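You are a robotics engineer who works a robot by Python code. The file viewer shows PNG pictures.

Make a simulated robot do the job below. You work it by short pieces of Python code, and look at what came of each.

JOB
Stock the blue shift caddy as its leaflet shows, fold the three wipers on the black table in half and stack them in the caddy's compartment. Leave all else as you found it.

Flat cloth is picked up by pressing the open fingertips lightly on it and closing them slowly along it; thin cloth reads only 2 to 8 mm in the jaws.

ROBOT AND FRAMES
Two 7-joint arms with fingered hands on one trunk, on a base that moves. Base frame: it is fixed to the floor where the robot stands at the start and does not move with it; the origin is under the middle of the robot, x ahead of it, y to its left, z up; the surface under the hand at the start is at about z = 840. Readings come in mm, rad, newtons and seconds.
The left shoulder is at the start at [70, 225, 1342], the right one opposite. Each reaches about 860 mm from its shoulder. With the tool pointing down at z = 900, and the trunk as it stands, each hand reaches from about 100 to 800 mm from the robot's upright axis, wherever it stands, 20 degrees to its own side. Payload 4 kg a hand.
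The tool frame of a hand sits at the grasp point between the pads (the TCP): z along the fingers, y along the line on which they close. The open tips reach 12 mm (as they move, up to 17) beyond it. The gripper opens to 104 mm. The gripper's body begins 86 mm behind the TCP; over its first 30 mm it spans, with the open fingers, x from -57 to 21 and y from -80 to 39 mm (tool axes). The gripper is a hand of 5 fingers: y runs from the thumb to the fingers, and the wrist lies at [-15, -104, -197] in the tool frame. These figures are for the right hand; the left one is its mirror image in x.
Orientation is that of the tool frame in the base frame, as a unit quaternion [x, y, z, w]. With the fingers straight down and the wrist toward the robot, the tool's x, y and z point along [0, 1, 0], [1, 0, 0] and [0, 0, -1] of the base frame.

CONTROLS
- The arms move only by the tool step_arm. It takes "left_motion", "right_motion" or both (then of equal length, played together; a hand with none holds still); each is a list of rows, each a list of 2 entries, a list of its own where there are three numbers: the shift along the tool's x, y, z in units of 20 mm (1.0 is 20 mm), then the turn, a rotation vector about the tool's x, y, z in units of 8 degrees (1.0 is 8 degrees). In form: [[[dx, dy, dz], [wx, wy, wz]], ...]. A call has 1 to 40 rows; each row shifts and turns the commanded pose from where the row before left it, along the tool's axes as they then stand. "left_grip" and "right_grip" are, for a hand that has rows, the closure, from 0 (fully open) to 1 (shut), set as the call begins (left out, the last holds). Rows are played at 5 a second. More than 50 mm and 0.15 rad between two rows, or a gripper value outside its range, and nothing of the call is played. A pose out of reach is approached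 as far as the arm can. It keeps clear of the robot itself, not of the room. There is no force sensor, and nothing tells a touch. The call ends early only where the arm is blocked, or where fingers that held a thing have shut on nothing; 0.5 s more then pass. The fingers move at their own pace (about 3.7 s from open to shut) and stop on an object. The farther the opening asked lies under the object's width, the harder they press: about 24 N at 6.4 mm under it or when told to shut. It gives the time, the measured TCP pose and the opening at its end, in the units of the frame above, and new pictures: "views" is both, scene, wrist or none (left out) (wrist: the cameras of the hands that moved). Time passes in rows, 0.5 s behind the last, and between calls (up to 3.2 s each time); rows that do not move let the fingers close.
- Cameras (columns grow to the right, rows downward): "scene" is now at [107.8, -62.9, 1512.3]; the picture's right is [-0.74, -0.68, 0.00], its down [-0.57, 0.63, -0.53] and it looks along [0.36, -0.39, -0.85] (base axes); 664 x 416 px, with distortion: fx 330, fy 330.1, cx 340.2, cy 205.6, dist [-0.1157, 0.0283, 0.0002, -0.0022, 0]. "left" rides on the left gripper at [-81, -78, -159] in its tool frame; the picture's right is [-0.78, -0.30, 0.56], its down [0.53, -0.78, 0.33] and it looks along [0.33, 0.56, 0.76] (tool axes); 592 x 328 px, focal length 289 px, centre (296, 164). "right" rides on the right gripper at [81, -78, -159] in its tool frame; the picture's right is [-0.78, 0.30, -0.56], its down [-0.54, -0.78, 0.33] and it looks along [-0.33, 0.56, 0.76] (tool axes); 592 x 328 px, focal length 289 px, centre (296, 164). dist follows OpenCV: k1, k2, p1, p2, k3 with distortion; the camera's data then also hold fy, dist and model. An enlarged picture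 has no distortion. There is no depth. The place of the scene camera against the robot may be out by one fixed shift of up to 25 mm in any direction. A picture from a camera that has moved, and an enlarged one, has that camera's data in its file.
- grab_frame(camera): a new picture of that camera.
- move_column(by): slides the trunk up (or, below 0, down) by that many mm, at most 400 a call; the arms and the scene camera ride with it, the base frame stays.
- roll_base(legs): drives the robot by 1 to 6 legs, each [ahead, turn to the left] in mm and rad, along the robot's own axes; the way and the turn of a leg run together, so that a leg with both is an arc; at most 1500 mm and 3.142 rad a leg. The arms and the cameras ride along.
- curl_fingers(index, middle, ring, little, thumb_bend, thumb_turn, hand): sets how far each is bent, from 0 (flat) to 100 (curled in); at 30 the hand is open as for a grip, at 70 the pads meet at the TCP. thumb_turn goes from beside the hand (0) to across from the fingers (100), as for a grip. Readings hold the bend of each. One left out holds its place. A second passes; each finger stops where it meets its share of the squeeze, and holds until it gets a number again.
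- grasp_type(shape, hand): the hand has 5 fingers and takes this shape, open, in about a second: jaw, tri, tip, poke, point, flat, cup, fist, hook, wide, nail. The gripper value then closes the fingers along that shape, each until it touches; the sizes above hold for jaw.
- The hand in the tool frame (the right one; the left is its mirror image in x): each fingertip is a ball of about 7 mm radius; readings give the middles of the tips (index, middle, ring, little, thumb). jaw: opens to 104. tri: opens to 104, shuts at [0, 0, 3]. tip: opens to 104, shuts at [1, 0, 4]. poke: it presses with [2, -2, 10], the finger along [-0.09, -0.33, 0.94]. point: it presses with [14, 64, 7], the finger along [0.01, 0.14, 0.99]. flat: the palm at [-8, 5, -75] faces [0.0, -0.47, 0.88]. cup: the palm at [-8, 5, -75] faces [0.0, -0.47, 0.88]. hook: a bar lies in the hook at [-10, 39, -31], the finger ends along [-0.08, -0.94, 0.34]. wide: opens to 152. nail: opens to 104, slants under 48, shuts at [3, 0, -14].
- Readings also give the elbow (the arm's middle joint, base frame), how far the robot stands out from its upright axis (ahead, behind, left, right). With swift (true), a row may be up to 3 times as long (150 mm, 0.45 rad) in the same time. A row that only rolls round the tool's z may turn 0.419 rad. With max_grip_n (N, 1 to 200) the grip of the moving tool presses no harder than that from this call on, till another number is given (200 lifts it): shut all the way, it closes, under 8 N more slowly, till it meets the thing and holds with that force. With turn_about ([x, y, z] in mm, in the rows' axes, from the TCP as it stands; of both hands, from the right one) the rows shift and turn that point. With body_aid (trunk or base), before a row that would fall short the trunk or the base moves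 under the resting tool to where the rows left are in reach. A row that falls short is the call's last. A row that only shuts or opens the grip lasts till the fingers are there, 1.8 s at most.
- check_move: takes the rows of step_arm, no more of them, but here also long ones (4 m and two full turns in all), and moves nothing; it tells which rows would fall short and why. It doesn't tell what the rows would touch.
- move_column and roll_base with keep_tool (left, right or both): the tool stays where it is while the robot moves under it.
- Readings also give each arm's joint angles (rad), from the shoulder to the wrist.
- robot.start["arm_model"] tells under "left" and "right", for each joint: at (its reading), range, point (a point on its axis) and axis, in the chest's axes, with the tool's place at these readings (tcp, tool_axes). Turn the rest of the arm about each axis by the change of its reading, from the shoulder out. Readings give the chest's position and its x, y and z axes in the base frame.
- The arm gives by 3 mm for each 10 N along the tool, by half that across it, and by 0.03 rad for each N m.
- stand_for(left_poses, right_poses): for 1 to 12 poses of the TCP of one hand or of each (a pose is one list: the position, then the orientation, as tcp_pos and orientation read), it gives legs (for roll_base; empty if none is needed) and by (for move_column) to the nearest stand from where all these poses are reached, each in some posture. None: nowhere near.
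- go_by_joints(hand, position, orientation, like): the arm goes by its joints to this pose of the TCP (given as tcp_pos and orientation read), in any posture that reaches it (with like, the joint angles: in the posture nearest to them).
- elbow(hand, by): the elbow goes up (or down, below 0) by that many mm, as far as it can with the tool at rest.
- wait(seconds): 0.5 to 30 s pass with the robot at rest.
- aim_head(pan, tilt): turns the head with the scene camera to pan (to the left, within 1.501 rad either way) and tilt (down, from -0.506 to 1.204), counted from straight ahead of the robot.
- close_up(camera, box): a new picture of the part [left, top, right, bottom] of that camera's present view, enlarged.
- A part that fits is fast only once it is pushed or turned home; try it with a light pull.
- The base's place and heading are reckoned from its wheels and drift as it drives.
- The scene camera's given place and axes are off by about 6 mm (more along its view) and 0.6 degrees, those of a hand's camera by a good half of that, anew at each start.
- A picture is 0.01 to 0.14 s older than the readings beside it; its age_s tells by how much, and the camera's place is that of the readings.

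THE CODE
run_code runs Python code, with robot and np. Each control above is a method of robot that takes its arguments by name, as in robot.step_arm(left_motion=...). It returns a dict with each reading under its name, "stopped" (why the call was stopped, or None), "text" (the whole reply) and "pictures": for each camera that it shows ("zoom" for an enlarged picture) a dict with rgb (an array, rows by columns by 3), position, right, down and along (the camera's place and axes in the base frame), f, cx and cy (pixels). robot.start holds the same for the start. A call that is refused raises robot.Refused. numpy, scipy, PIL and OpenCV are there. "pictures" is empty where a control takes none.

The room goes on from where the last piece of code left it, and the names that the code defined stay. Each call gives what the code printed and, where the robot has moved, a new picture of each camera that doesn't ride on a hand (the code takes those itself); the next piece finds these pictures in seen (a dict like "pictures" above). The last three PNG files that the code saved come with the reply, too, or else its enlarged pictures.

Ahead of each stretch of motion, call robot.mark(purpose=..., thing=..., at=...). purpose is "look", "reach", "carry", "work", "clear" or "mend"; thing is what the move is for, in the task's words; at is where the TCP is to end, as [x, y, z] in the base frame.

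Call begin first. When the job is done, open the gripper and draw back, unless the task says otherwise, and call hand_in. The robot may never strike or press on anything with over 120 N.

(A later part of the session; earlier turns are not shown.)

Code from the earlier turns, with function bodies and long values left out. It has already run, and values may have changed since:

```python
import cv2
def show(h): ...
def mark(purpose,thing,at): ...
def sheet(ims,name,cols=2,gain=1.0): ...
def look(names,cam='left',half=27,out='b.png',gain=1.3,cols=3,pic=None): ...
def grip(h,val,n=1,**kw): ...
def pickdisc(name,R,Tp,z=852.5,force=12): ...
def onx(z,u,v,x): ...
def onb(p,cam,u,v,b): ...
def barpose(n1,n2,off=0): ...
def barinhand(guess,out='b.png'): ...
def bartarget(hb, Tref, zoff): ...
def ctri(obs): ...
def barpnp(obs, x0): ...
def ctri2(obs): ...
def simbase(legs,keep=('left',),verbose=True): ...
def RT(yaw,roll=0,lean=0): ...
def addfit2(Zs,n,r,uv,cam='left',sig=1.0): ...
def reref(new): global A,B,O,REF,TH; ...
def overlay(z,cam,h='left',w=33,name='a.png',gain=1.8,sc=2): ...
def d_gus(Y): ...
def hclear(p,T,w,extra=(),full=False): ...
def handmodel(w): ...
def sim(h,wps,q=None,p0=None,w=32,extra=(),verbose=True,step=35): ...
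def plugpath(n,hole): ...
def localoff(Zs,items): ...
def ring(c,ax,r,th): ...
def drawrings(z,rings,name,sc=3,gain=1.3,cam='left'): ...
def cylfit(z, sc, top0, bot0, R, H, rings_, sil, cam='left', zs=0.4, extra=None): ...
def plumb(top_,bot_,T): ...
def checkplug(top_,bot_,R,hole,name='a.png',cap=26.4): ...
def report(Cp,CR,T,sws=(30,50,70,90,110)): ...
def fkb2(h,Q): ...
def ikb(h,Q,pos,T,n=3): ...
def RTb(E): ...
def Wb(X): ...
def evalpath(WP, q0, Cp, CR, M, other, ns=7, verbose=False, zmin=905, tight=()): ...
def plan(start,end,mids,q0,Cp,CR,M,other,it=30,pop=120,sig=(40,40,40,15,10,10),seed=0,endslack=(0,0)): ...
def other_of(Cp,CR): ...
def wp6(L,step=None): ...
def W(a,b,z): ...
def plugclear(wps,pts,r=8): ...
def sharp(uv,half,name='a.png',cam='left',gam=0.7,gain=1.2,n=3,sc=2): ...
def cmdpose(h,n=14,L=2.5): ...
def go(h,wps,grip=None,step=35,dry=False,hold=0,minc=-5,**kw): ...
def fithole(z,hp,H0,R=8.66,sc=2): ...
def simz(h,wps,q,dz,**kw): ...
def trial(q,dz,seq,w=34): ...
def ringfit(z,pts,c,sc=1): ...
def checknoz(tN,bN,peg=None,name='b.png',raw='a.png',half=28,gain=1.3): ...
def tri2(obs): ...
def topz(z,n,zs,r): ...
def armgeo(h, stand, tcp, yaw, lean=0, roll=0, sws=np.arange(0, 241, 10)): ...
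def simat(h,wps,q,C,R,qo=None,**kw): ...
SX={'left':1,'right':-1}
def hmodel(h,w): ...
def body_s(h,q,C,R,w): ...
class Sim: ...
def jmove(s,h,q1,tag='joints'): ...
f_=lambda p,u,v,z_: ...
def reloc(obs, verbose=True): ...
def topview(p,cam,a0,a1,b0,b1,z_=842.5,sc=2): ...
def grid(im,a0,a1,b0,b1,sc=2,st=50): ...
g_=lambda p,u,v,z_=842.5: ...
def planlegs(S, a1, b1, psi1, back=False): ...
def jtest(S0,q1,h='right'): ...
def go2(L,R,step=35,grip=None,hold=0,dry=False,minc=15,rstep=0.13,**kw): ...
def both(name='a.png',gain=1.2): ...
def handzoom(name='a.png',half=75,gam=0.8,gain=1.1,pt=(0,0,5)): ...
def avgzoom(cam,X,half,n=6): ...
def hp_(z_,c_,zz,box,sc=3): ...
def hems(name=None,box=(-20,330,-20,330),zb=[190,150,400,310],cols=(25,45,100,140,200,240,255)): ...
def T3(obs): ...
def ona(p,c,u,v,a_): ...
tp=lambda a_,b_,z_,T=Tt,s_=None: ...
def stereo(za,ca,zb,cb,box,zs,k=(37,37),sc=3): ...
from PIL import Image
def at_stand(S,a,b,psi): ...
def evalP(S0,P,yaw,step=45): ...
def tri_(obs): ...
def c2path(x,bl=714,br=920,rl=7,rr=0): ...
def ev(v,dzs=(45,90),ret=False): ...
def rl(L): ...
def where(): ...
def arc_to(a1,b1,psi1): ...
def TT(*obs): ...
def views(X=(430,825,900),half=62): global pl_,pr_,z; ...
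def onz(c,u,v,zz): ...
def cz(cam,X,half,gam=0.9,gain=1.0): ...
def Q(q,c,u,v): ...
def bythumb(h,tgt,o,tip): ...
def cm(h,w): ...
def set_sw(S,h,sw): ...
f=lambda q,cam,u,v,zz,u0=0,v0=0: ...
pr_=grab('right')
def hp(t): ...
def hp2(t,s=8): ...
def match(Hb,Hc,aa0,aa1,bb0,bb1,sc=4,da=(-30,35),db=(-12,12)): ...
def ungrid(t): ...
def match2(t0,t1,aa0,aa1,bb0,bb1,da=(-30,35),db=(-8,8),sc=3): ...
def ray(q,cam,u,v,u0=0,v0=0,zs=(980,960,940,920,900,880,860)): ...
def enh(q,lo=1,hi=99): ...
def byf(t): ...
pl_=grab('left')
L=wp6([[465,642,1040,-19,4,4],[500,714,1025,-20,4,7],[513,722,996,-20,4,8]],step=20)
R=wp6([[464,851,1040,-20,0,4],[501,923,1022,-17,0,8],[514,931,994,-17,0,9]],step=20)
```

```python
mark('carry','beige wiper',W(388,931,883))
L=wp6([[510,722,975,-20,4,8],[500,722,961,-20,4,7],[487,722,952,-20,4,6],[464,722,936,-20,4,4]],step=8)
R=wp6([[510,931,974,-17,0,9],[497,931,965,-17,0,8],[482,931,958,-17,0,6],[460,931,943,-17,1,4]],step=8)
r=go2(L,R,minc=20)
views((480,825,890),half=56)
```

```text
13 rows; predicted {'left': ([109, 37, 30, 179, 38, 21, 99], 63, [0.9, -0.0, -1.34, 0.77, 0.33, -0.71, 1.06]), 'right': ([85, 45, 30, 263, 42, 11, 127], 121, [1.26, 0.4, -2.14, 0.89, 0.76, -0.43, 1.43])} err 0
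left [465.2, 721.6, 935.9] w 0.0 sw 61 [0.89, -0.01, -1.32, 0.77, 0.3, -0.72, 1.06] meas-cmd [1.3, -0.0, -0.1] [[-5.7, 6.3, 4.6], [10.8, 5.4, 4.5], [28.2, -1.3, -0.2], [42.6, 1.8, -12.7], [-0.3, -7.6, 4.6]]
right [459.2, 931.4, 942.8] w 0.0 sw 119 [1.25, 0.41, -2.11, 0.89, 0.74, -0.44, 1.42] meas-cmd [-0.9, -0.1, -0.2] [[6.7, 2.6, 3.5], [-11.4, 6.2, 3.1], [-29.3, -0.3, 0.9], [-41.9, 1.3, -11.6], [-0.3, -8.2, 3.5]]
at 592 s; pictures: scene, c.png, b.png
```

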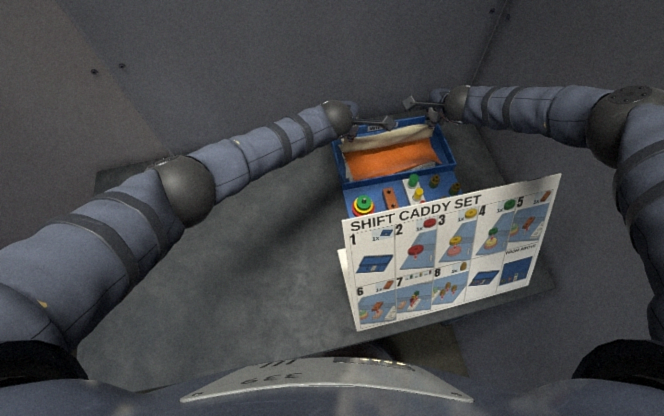

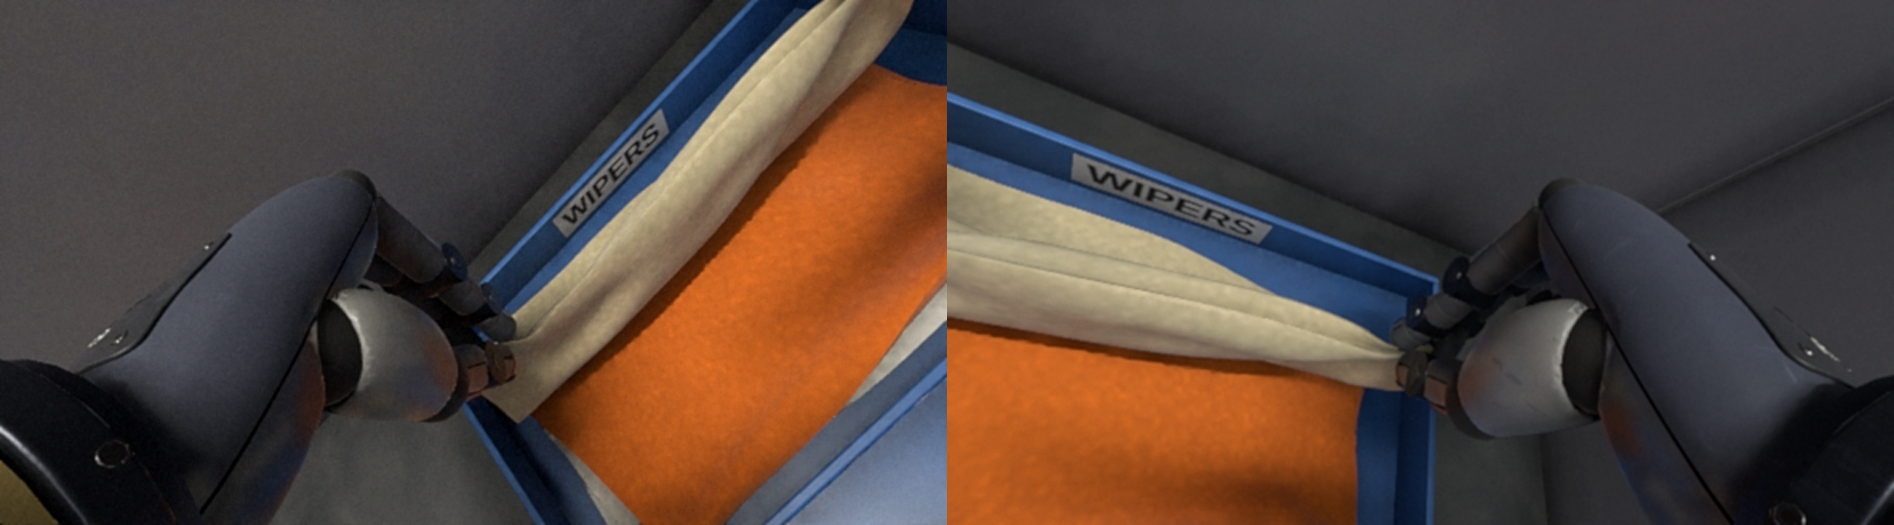

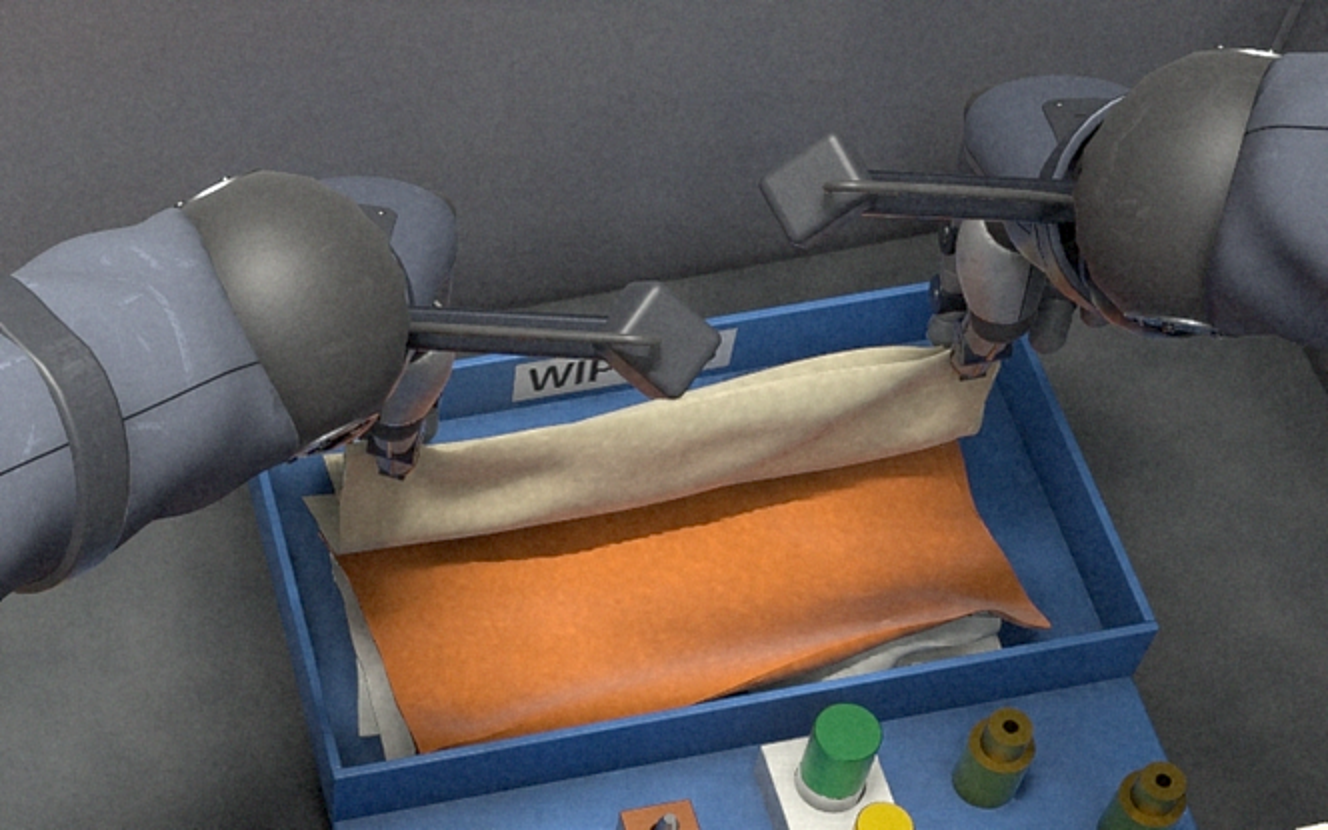

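```python
print('left corners',onz('s',323,455,855),onz('s',303,497,857))
q1,i1=cz('scene',(495,705,860),14,gam=0.7,gain=1.2)
q2,i2=cz('scene',(485,950,865),14,gam=0.7,gain=1.2)
q3,i3=cz('left',(485,940,862),35,gam=0.7,gain=1.2)
q4,i4=cz('right',(485,935,858),50,gam=0.7,gain=1.2)
sheet([cv2.resize(i,(947,525),interpolation=cv2.INTER_CUBIC) for i in (i1,i2,i3,i4)],'a.png',cols=2)
```

```text
left corners [523.1, 707.5, 855.0] [503.3, 694.8, 857.0]
at 592 s; pictures: a.png
```

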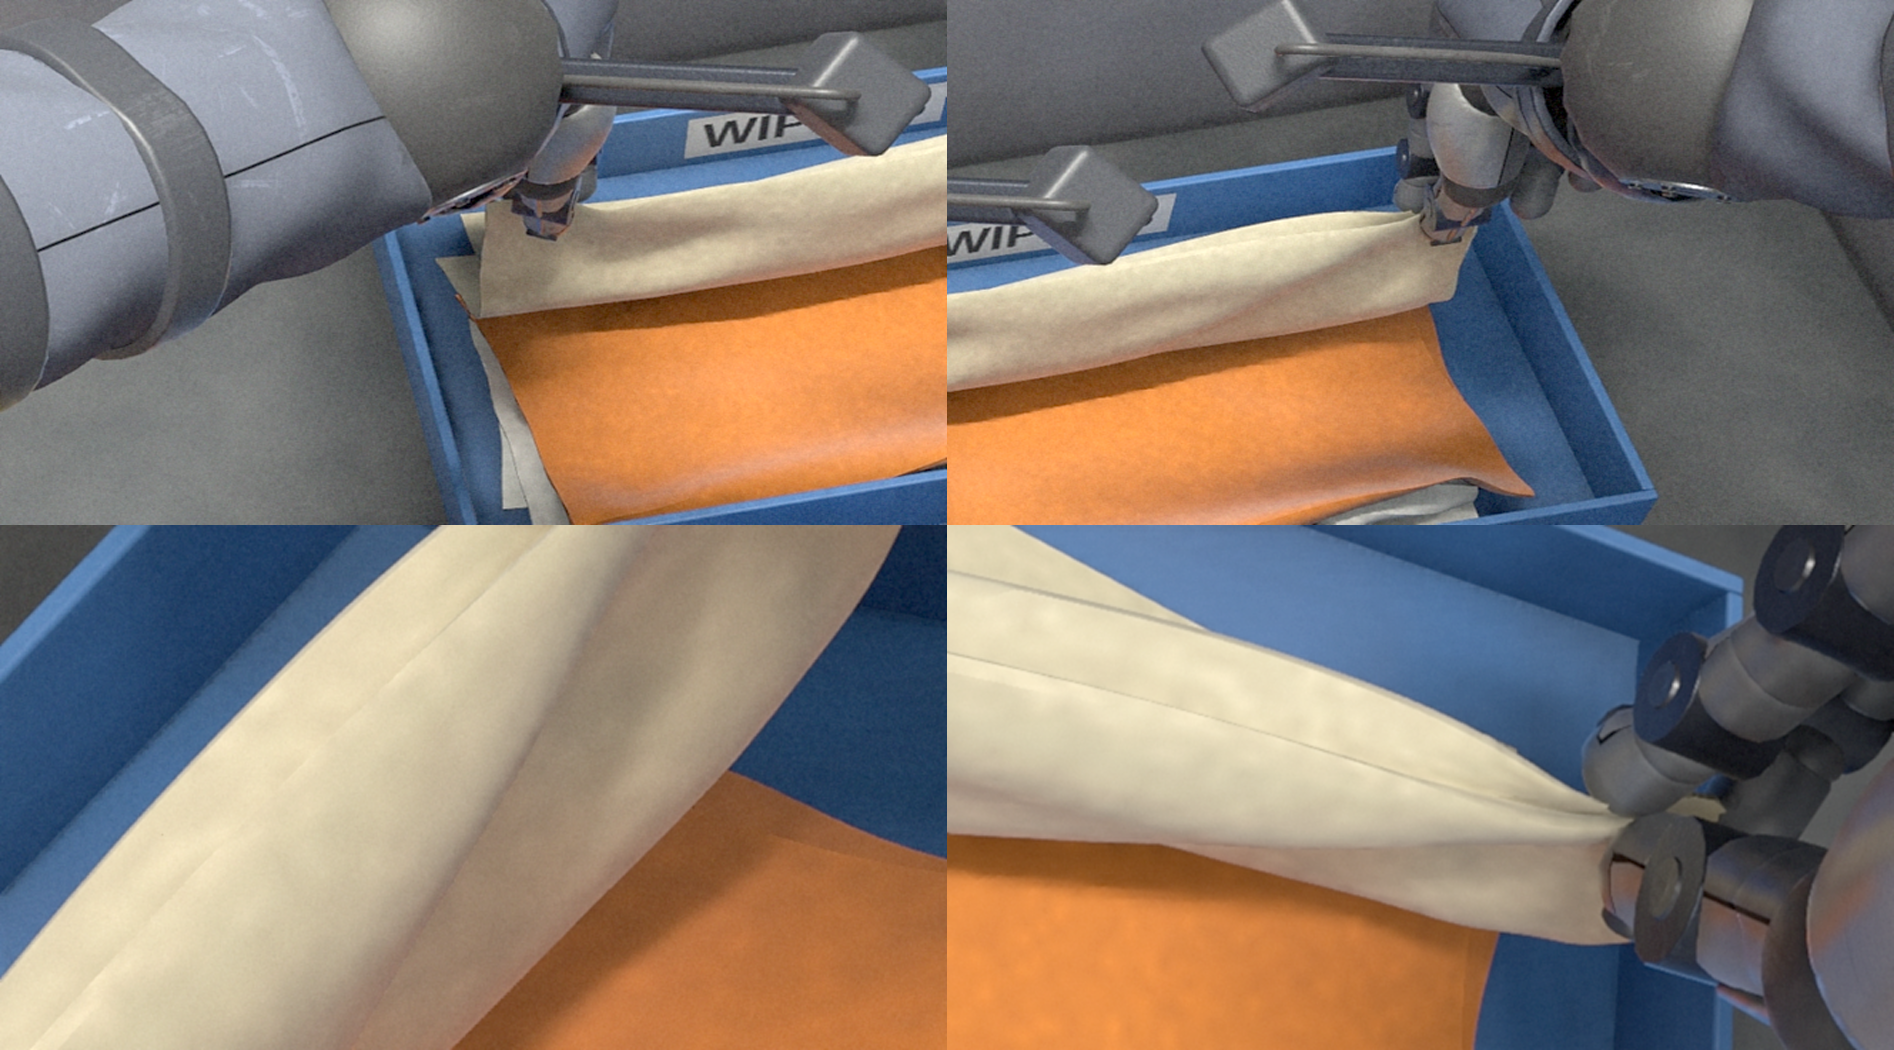

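```python
L=wp6([[428,721.5,912,-20,3,2],[402,721,895,-20,3,0],[388,721,887,-20,3,0]],step=9)
R=wp6([[423,931.5,915,-17,2,0],[399,932,896,-16,3,-2],[386,932,886,-15,3,-3]],step=9)
r=go2(L,R,minc=22)
show('right')
views((440,825,870),half=56)
```

```text
12 rows; predicted {'left': ([53, 93, 30, 148, 40, 25, 89], 58, [0.76, 0.01, -1.36, 0.9, 0.21, -0.81, 1.17]), 'right': ([33, 91, 30, 265, 41, 16, 123], 122, [1.18, 0.47, -2.15, 1.0, 0.71, -0.46, 1.42])} err 0
left [389.1, 720.6, 886.7] w 0.0 sw 59 [0.77, 0.01, -1.38, 0.9, 0.21, -0.81, 1.18] meas-cmd [1.2, -0.0, -0.3] [[-5.7, 6.3, 4.6], [10.8, 5.4, 4.5], [28.2, -1.3, -0.2], [42.6, 1.8, -12.7], [-0.3, -7.6, 4.6]]
right [385.4, 932.3, 885.0] w 0.0 sw 122 [1.18, 0.47, -2.15, 1.0, 0.7, -0.45, 1.43] meas-cmd [-0.6, -0.1, -1.0] [[6.7, 2.6, 3.5], [-11.4, 6.2, 3.1], [-29.3, -0.3, 0.9], [-41.9, 1.3, -11.6], [-0.3, -8.2, 3.5]]
right abz [385.4 932.3 885. ] yaw -15.1 tilt 4.0 w 0.0 q [1.18, 0.47, -2.15, 1.0, 0.7, -0.45, 1.43] ((27, 'fore'), (85, 'upper'), array([  87.,  969., 1313.])) chest z 1438.6
at 595 s; pictures: scene, c.png, b.png
```

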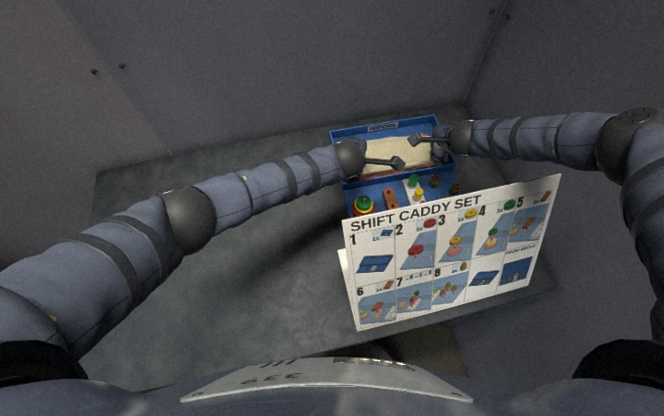

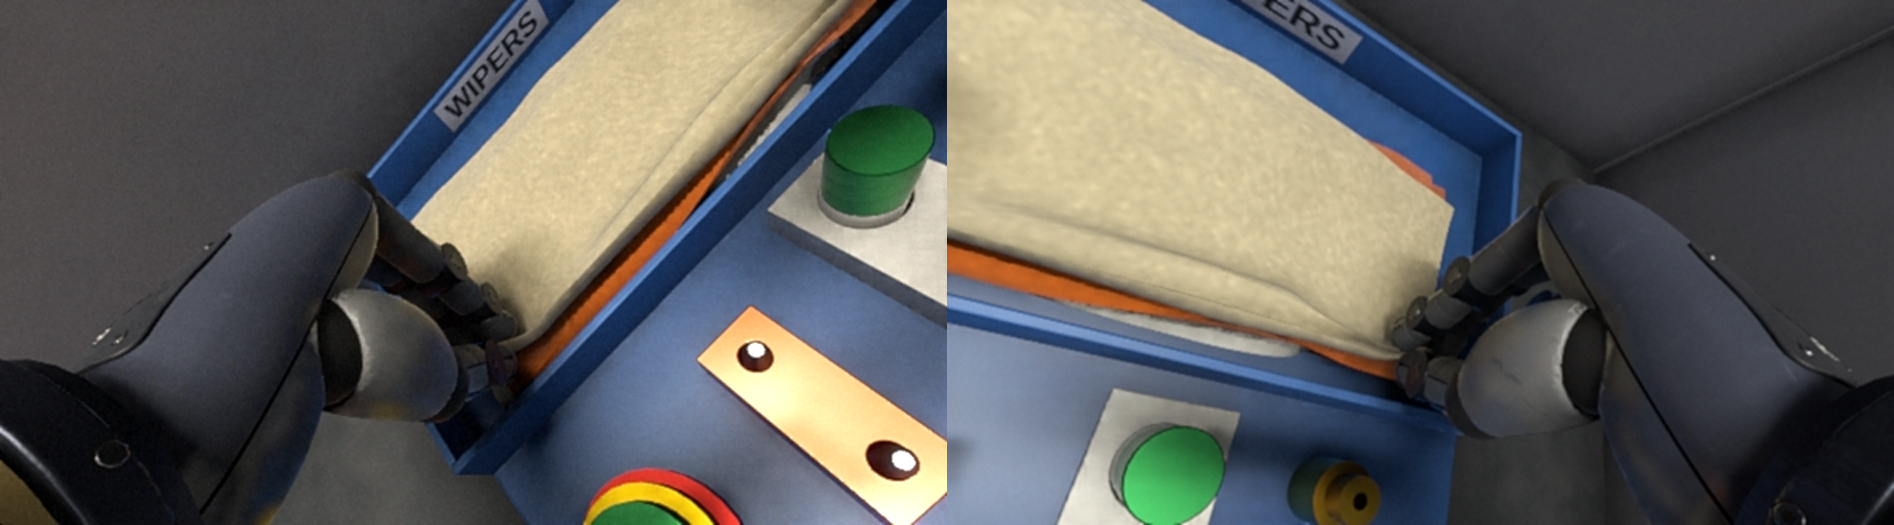

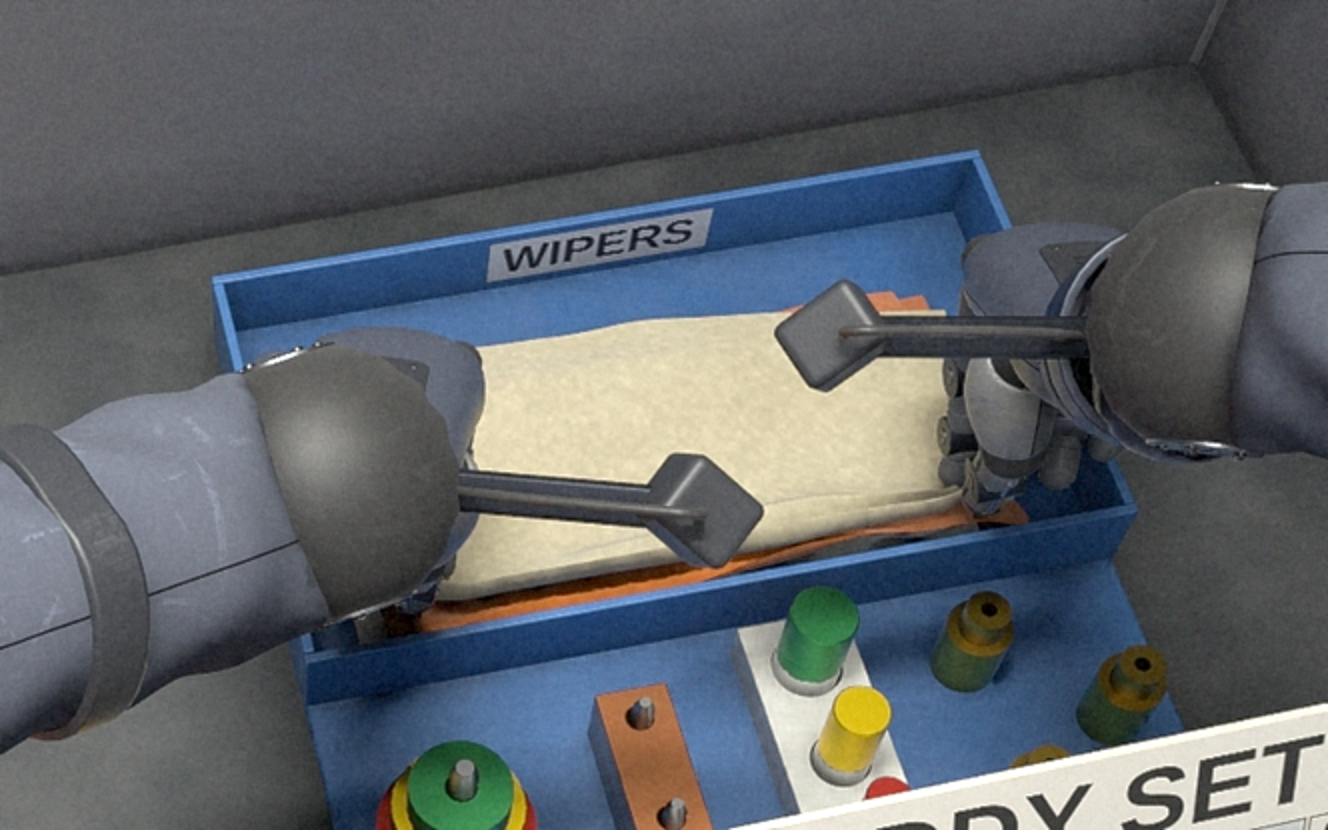

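```python
mark('clear','beige wiper',W(395,932,910))
L=wp6([[390,721,886,-20,3,0],[392,721,885.5,-20,3,0],[394,721,885.5,-20,3,0],[395,721,886,-20,3,0],[395,721,887,-20,3,0]])+wp6([[396,721,912,-20,3,0]],step=8)
R=wp6([[387,932,885,-15,3,-3],[389,932,884.5,-15,3,-3],[390,932,884.5,-15,3,-3],[391,932,885,-15,3,-3],[391,932,886,-15,3,-3]])+wp6([[392,932,912,-15,3,-3]],step=8)
r=go2(L,R,minc=22,grip=1-30/104)
views((440,825,870),half=56)
```

```text
9 rows; predicted {'left': ([54, 141, 33, 149, 40, 28, 83], 59, [0.8, 0.04, -1.36, 0.98, 0.25, -0.87, 1.15]), 'right': ([33, 82, 33, 263, 40, 16, 121], 122, [1.25, 0.5, -2.16, 1.07, 0.75, -0.49, 1.4])} err 0
left [397.5, 720.3, 912.3] w 30.2 sw 59 [0.8, 0.04, -1.35, 0.97, 0.24, -0.87, 1.14] meas-cmd [1.7, 0.1, 0.3] [[-5.7, 22.0, 4.1], [10.4, 21.6, 4.1], [27.7, 22.3, 0.3], [43.6, 24.8, -11.6], [0.2, -23.6, 2.1]]
right [391.7, 933.0, 911.6] w 28.7 sw 121 [1.24, 0.51, -2.14, 1.07, 0.74, -0.49, 1.4] meas-cmd [-0.6, -0.8, -0.4] [[5.6, 22.1, 4.0], [-11.5, 22.1, 3.8], [-26.8, 23.1, 0.2], [-42.1, 25.7, -12.3], [0.0, -22.5, 3.4]]
at 597 s; pictures: scene, c.png, b.png
```

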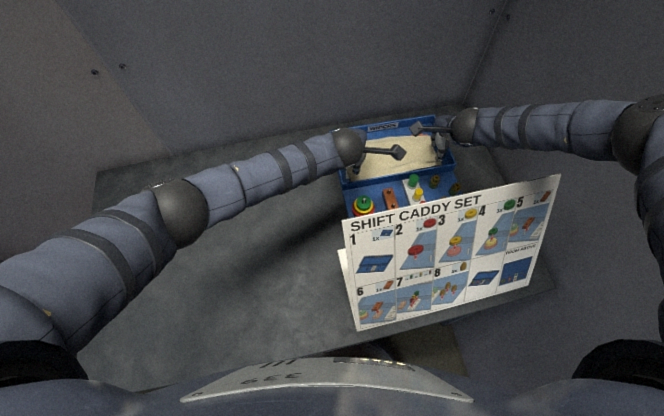

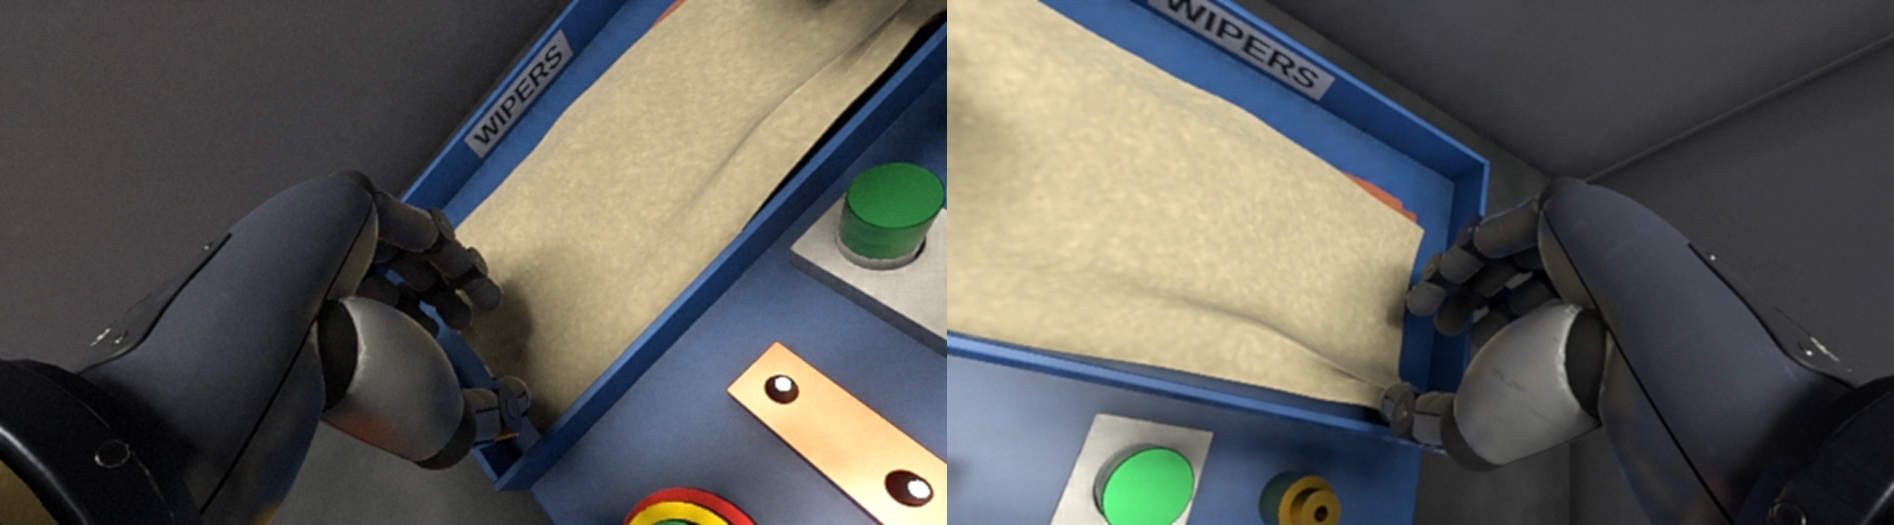

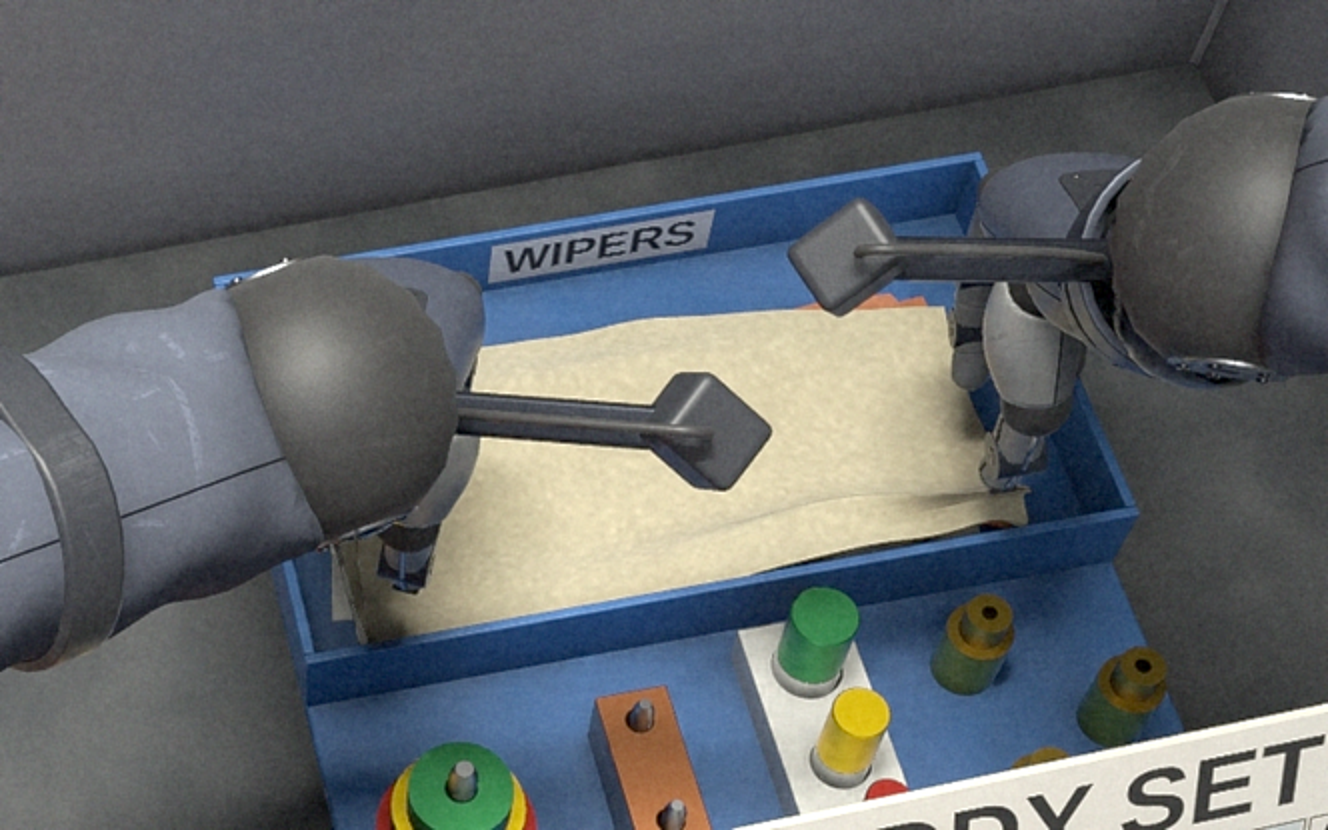

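```python
mark('clear','beige wiper',W(400,575,1060))
r=go2(wp6([[402,690,990,-20,4,0]]),wp6([[400,903,990,-18,1,0]]),minc=22,grip=0.0,step=28)
views((440,825,860),half=54)
q1,i1=cz('left',(440,800,860),110,gam=0.8,gain=1.1); q2,i2=cz('right',(440,850,860),130,gam=0.8,gain=1.1)
sheet([cv2.resize(i,(947,525),interpolation=cv2.INTER_CUBIC) for i in (i1,i2)],'a.png',cols=2)
```

```text
4 rows; predicted {'left': ([76, 115, 33, 164, 49, 34, 64], 61, [0.85, 0.23, -1.3, 1.33, 0.35, -1.06, 1.1]), 'right': ([61, 57, 33, 276, 43, 21, 100], 115, [1.38, 0.59, -2.09, 1.35, 0.68, -0.7, 1.51])} err 0
left [403.7, 689.3, 989.7] w 102.8 sw 62 [0.86, 0.23, -1.32, 1.33, 0.34, -1.06, 1.12] meas-cmd [1.9, 0.0, -0.3] [[-5.3, 56.4, 3.4], [11.4, 58.9, 3.9], [28.2, 58.7, -0.3], [42.9, 55.3, -17.3], [-1.0, -59.1, 2.5]]
right [399.5, 904.1, 989.4] w 103.9 sw 114 [1.37, 0.6, -2.07, 1.36, 0.67, -0.7, 1.5] meas-cmd [-0.9, -0.9, -0.6] [[5.4, 58.5, 1.9], [-11.1, 58.6, 3.0], [-26.5, 58.5, 0.3], [-43.0, 54.4, -16.6], [-1.1, -59.7, 1.5]]
at 599 s; pictures: scene, c.png, b.png, a.png
```

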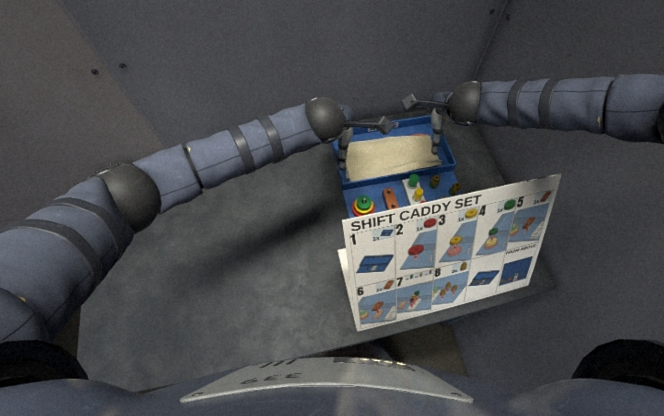

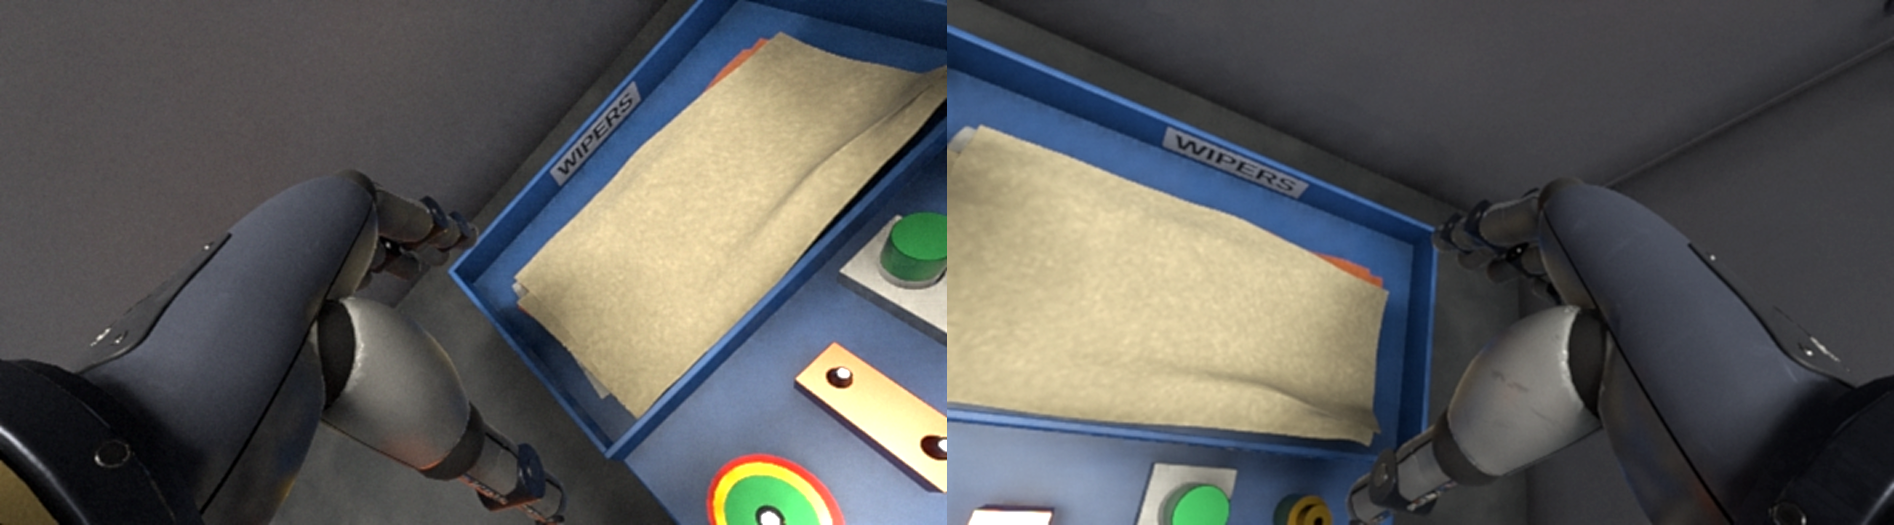

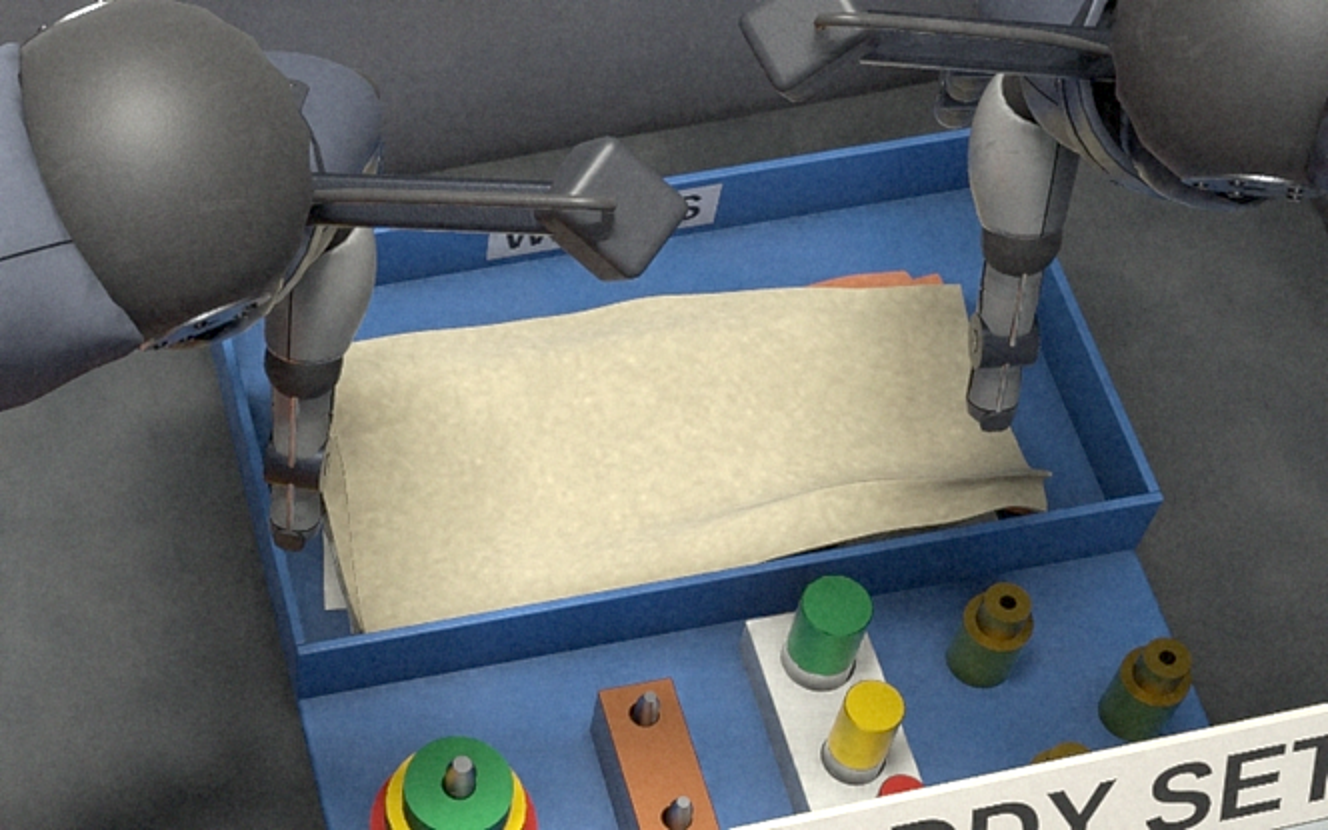

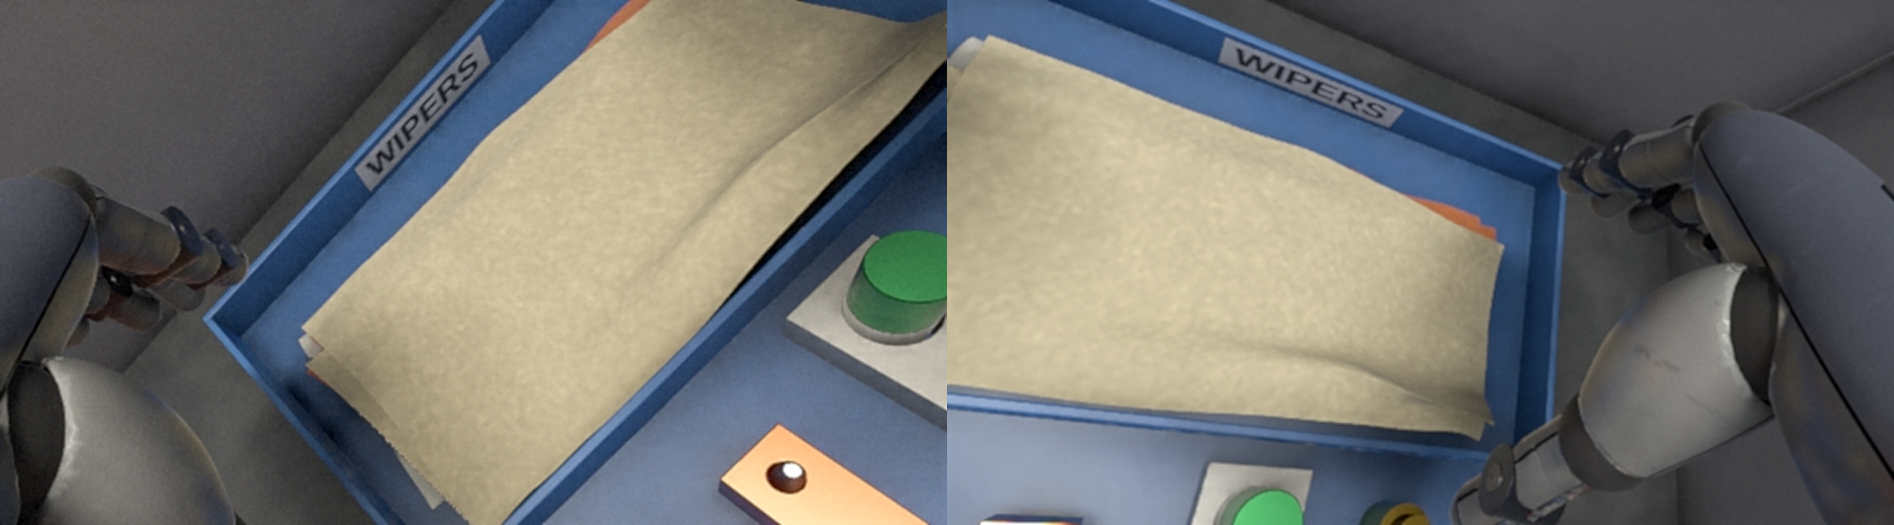

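```python
print('right ridge tip',TT(('s',1051,473),('r',1381,432)),'right fold end',TT(('s',1046,510),('r',1370,445)))
print('right top corner',TT(('s',961,285),('r',1389,292),('l',781,33)))
print('left top corner',TT(('l',513,277),('r',981,125)),'left lower',onz('l',517,303,860),'left fold end',onz('l',638,417,868))
a0,a1,b0,b1=340,550,660,1000
ims=[grid(topview(p_,c_,a0,a1,b0,b1,z_=862,sc=2.7),a0,a1,b0,b1,sc=2.7,st=20) for p_,c_ in ((pl_,'left'),(pr_,'right'))]
sheet(ims,'a.png',cols=2)
q3,i3=cz('right',(470,950,860),22,gam=0.8,gain=1.1); q4,i4=cz('left',(470,945,860),22,gam=0.8,gain=1.1); q5,i5=cz('scene',(465,950,860),12,gam=0.8,gain=1.1)
sheet([cv2.resize(i,(947,525),interpolation=cv2.INTER_CUBIC) for i in (i3,i4,i5)],'b.png',cols=2)
```

```text
right ridge tip ([375.6, 950.3, 880.5], [0.5, 0.5]) right fold end ([368.3, 949.5, 868.5], [0.9, 0.9])
right top corner ([478.3, 960.7, 857.2], [0.6, 0.6, 0.1])
left top corner ([506.4, 710.8, 857.3], [0.2, 0.2]) left lower [486.6, 699.0, 860.0] left fold end [371.1, 703.2, 868.0]
at 599 s; pictures: a.png, b.png
```

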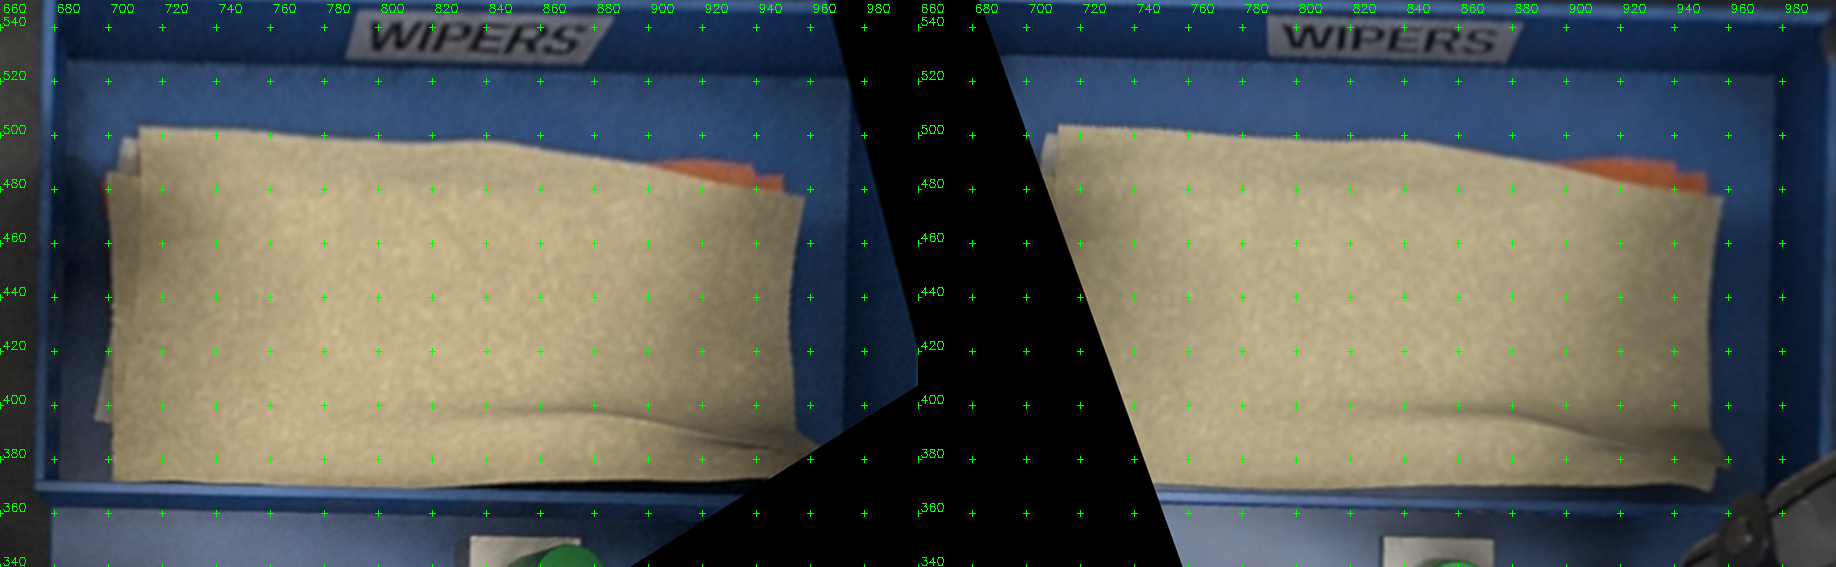

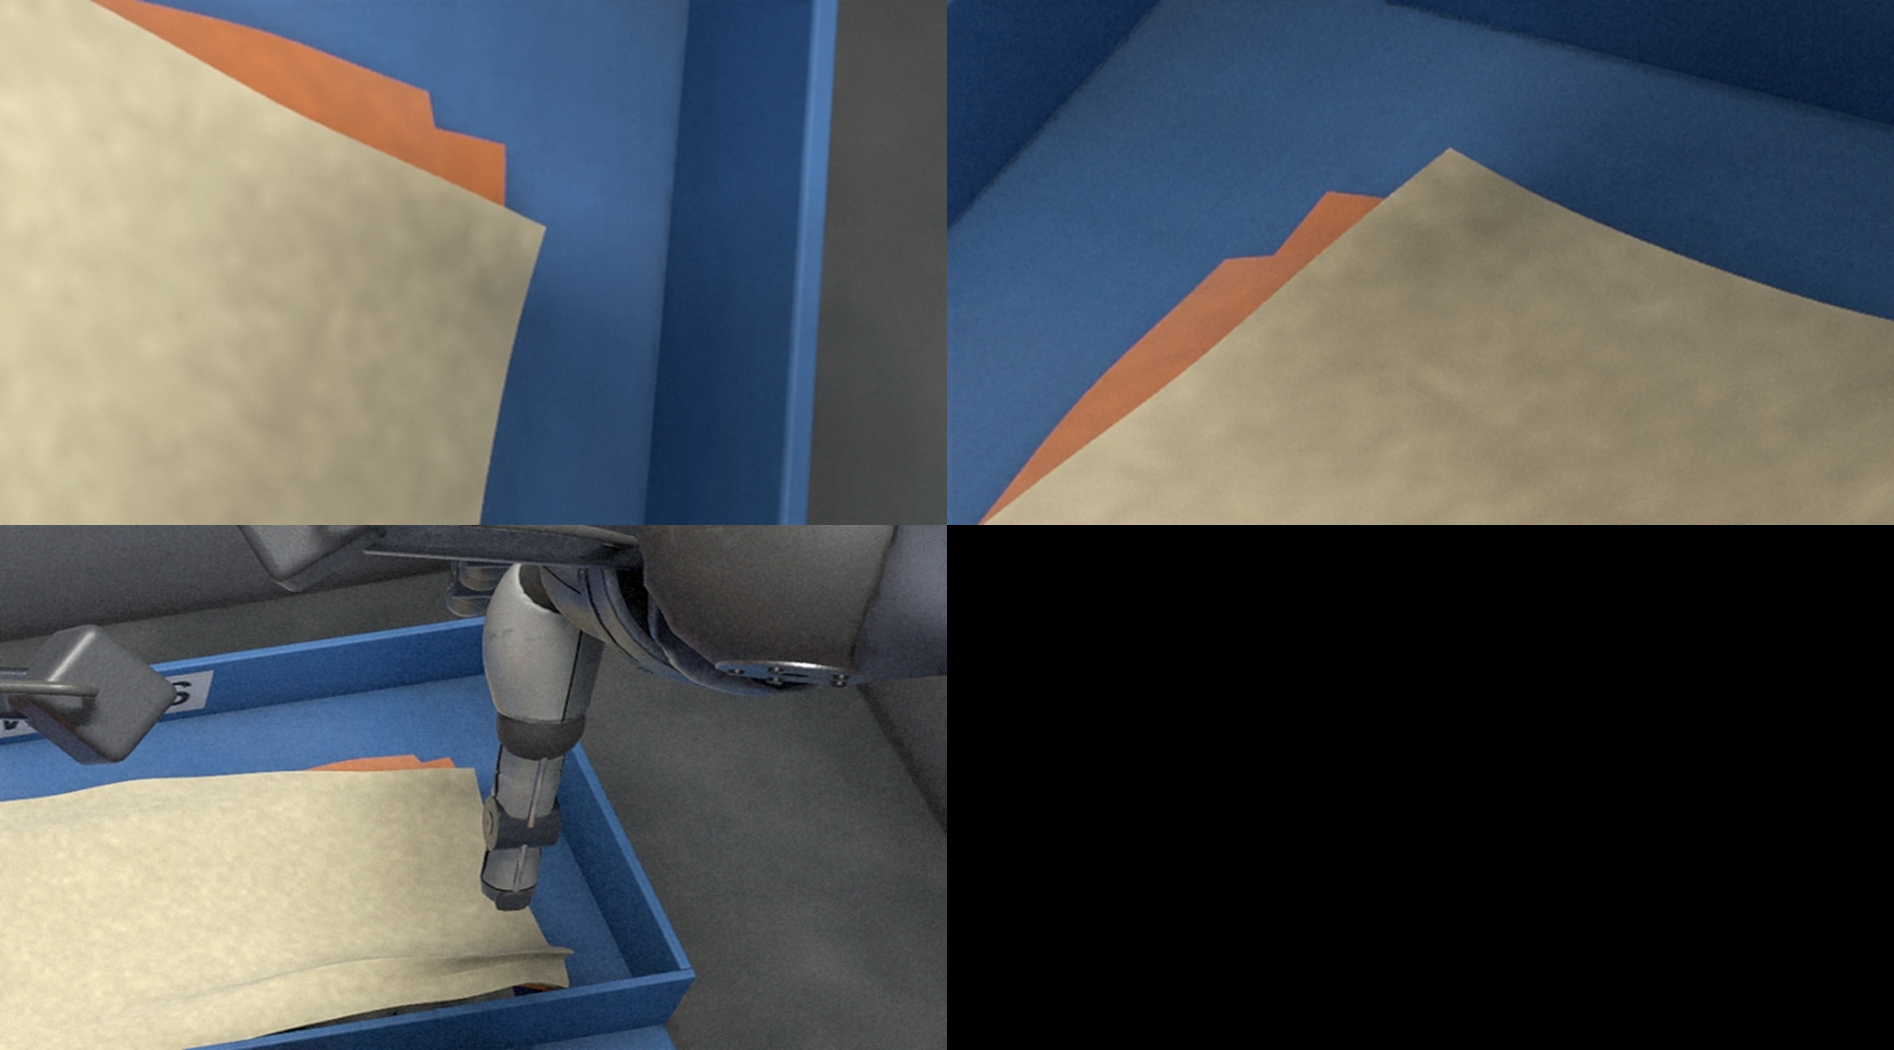

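```python
r=go2(wp6([[405,535,1045,-16,4,0],[385,350,1065,-10,4,0]]),wp6([[407,750,1048,-17,0,0],[385,570,1065,-12,0,0]]),minc=22,step=32)
q,im=cz('scene',(380,830,860),66,gam=0.9,gain=1.1)
Image.fromarray(im).resize((1328,830),Image.BICUBIC).save('a.png')
q2,i2=cz('right',(330,800,870),150,gam=0.8,gain=1.1); Image.fromarray(i2).resize((1184,656),Image.BICUBIC).save('c.png')
Zs=look(['cBL','cBR','cML','cMR','lfTL'],cam='scene',half=20,cols=3)
for h in SX: show(h)
```

```text
12 rows; predicted {'left': ([122, 113, 24, 195, 52, 32, 57], 91, [0.72, 1.21, -1.16, 1.99, 0.6, -0.89, 1.1]), 'right': ([105, 59, 24, 225, 40, 28, 49], 100, [1.41, 0.0, -1.93, 1.43, 0.76, -1.21, 1.72])} err 0
left [384.7, 350.5, 1065.2] w 102.8 sw 91 [0.71, 1.22, -1.16, 2.0, 0.58, -0.89, 1.12] meas-cmd [-0.5, -0.3, 0.2] [[-5.3, 56.4, 3.4], [11.4, 58.9, 3.9], [27.8, 60.5, -0.5], [43.4, 56.5, -18.8], [-1.0, -59.1, 2.5]]
right [384.6, 571.0, 1064.8] w 103.9 sw 101 [1.42, -0.0, -1.94, 1.43, 0.77, -1.21, 1.73] meas-cmd [-0.7, -0.8, -0.2] [[5.4, 58.5, 1.9], [-11.1, 58.6, 3.0], [-26.5, 58.5, 0.3], [-43.0, 54.4, -16.6], [-1.1, -59.7, 1.5]]
left abz [ 384.7  350.5 1065.2] yaw -9.7 tilt 4.0 w 102.8 q [0.71, 1.22, -1.16, 2.0, 0.58, -0.89, 1.12] ((256, 'cam'), (153, 'fing'), array([ 109.,   62., 1343.])) chest z 1438.0
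right abz [ 384.6  571.  1064.8] yaw -12.3 tilt 0.1 w 103.9 q [1.42, -0.0, -1.94, 1.43, 0.77, -1.21, 1.73] ((149, 'flange'), (159, 'fing'), array([ 172.,  830., 1381.])) chest z 1438.0
at 602 s; pictures: scene, a.png, c.png, b.png
```

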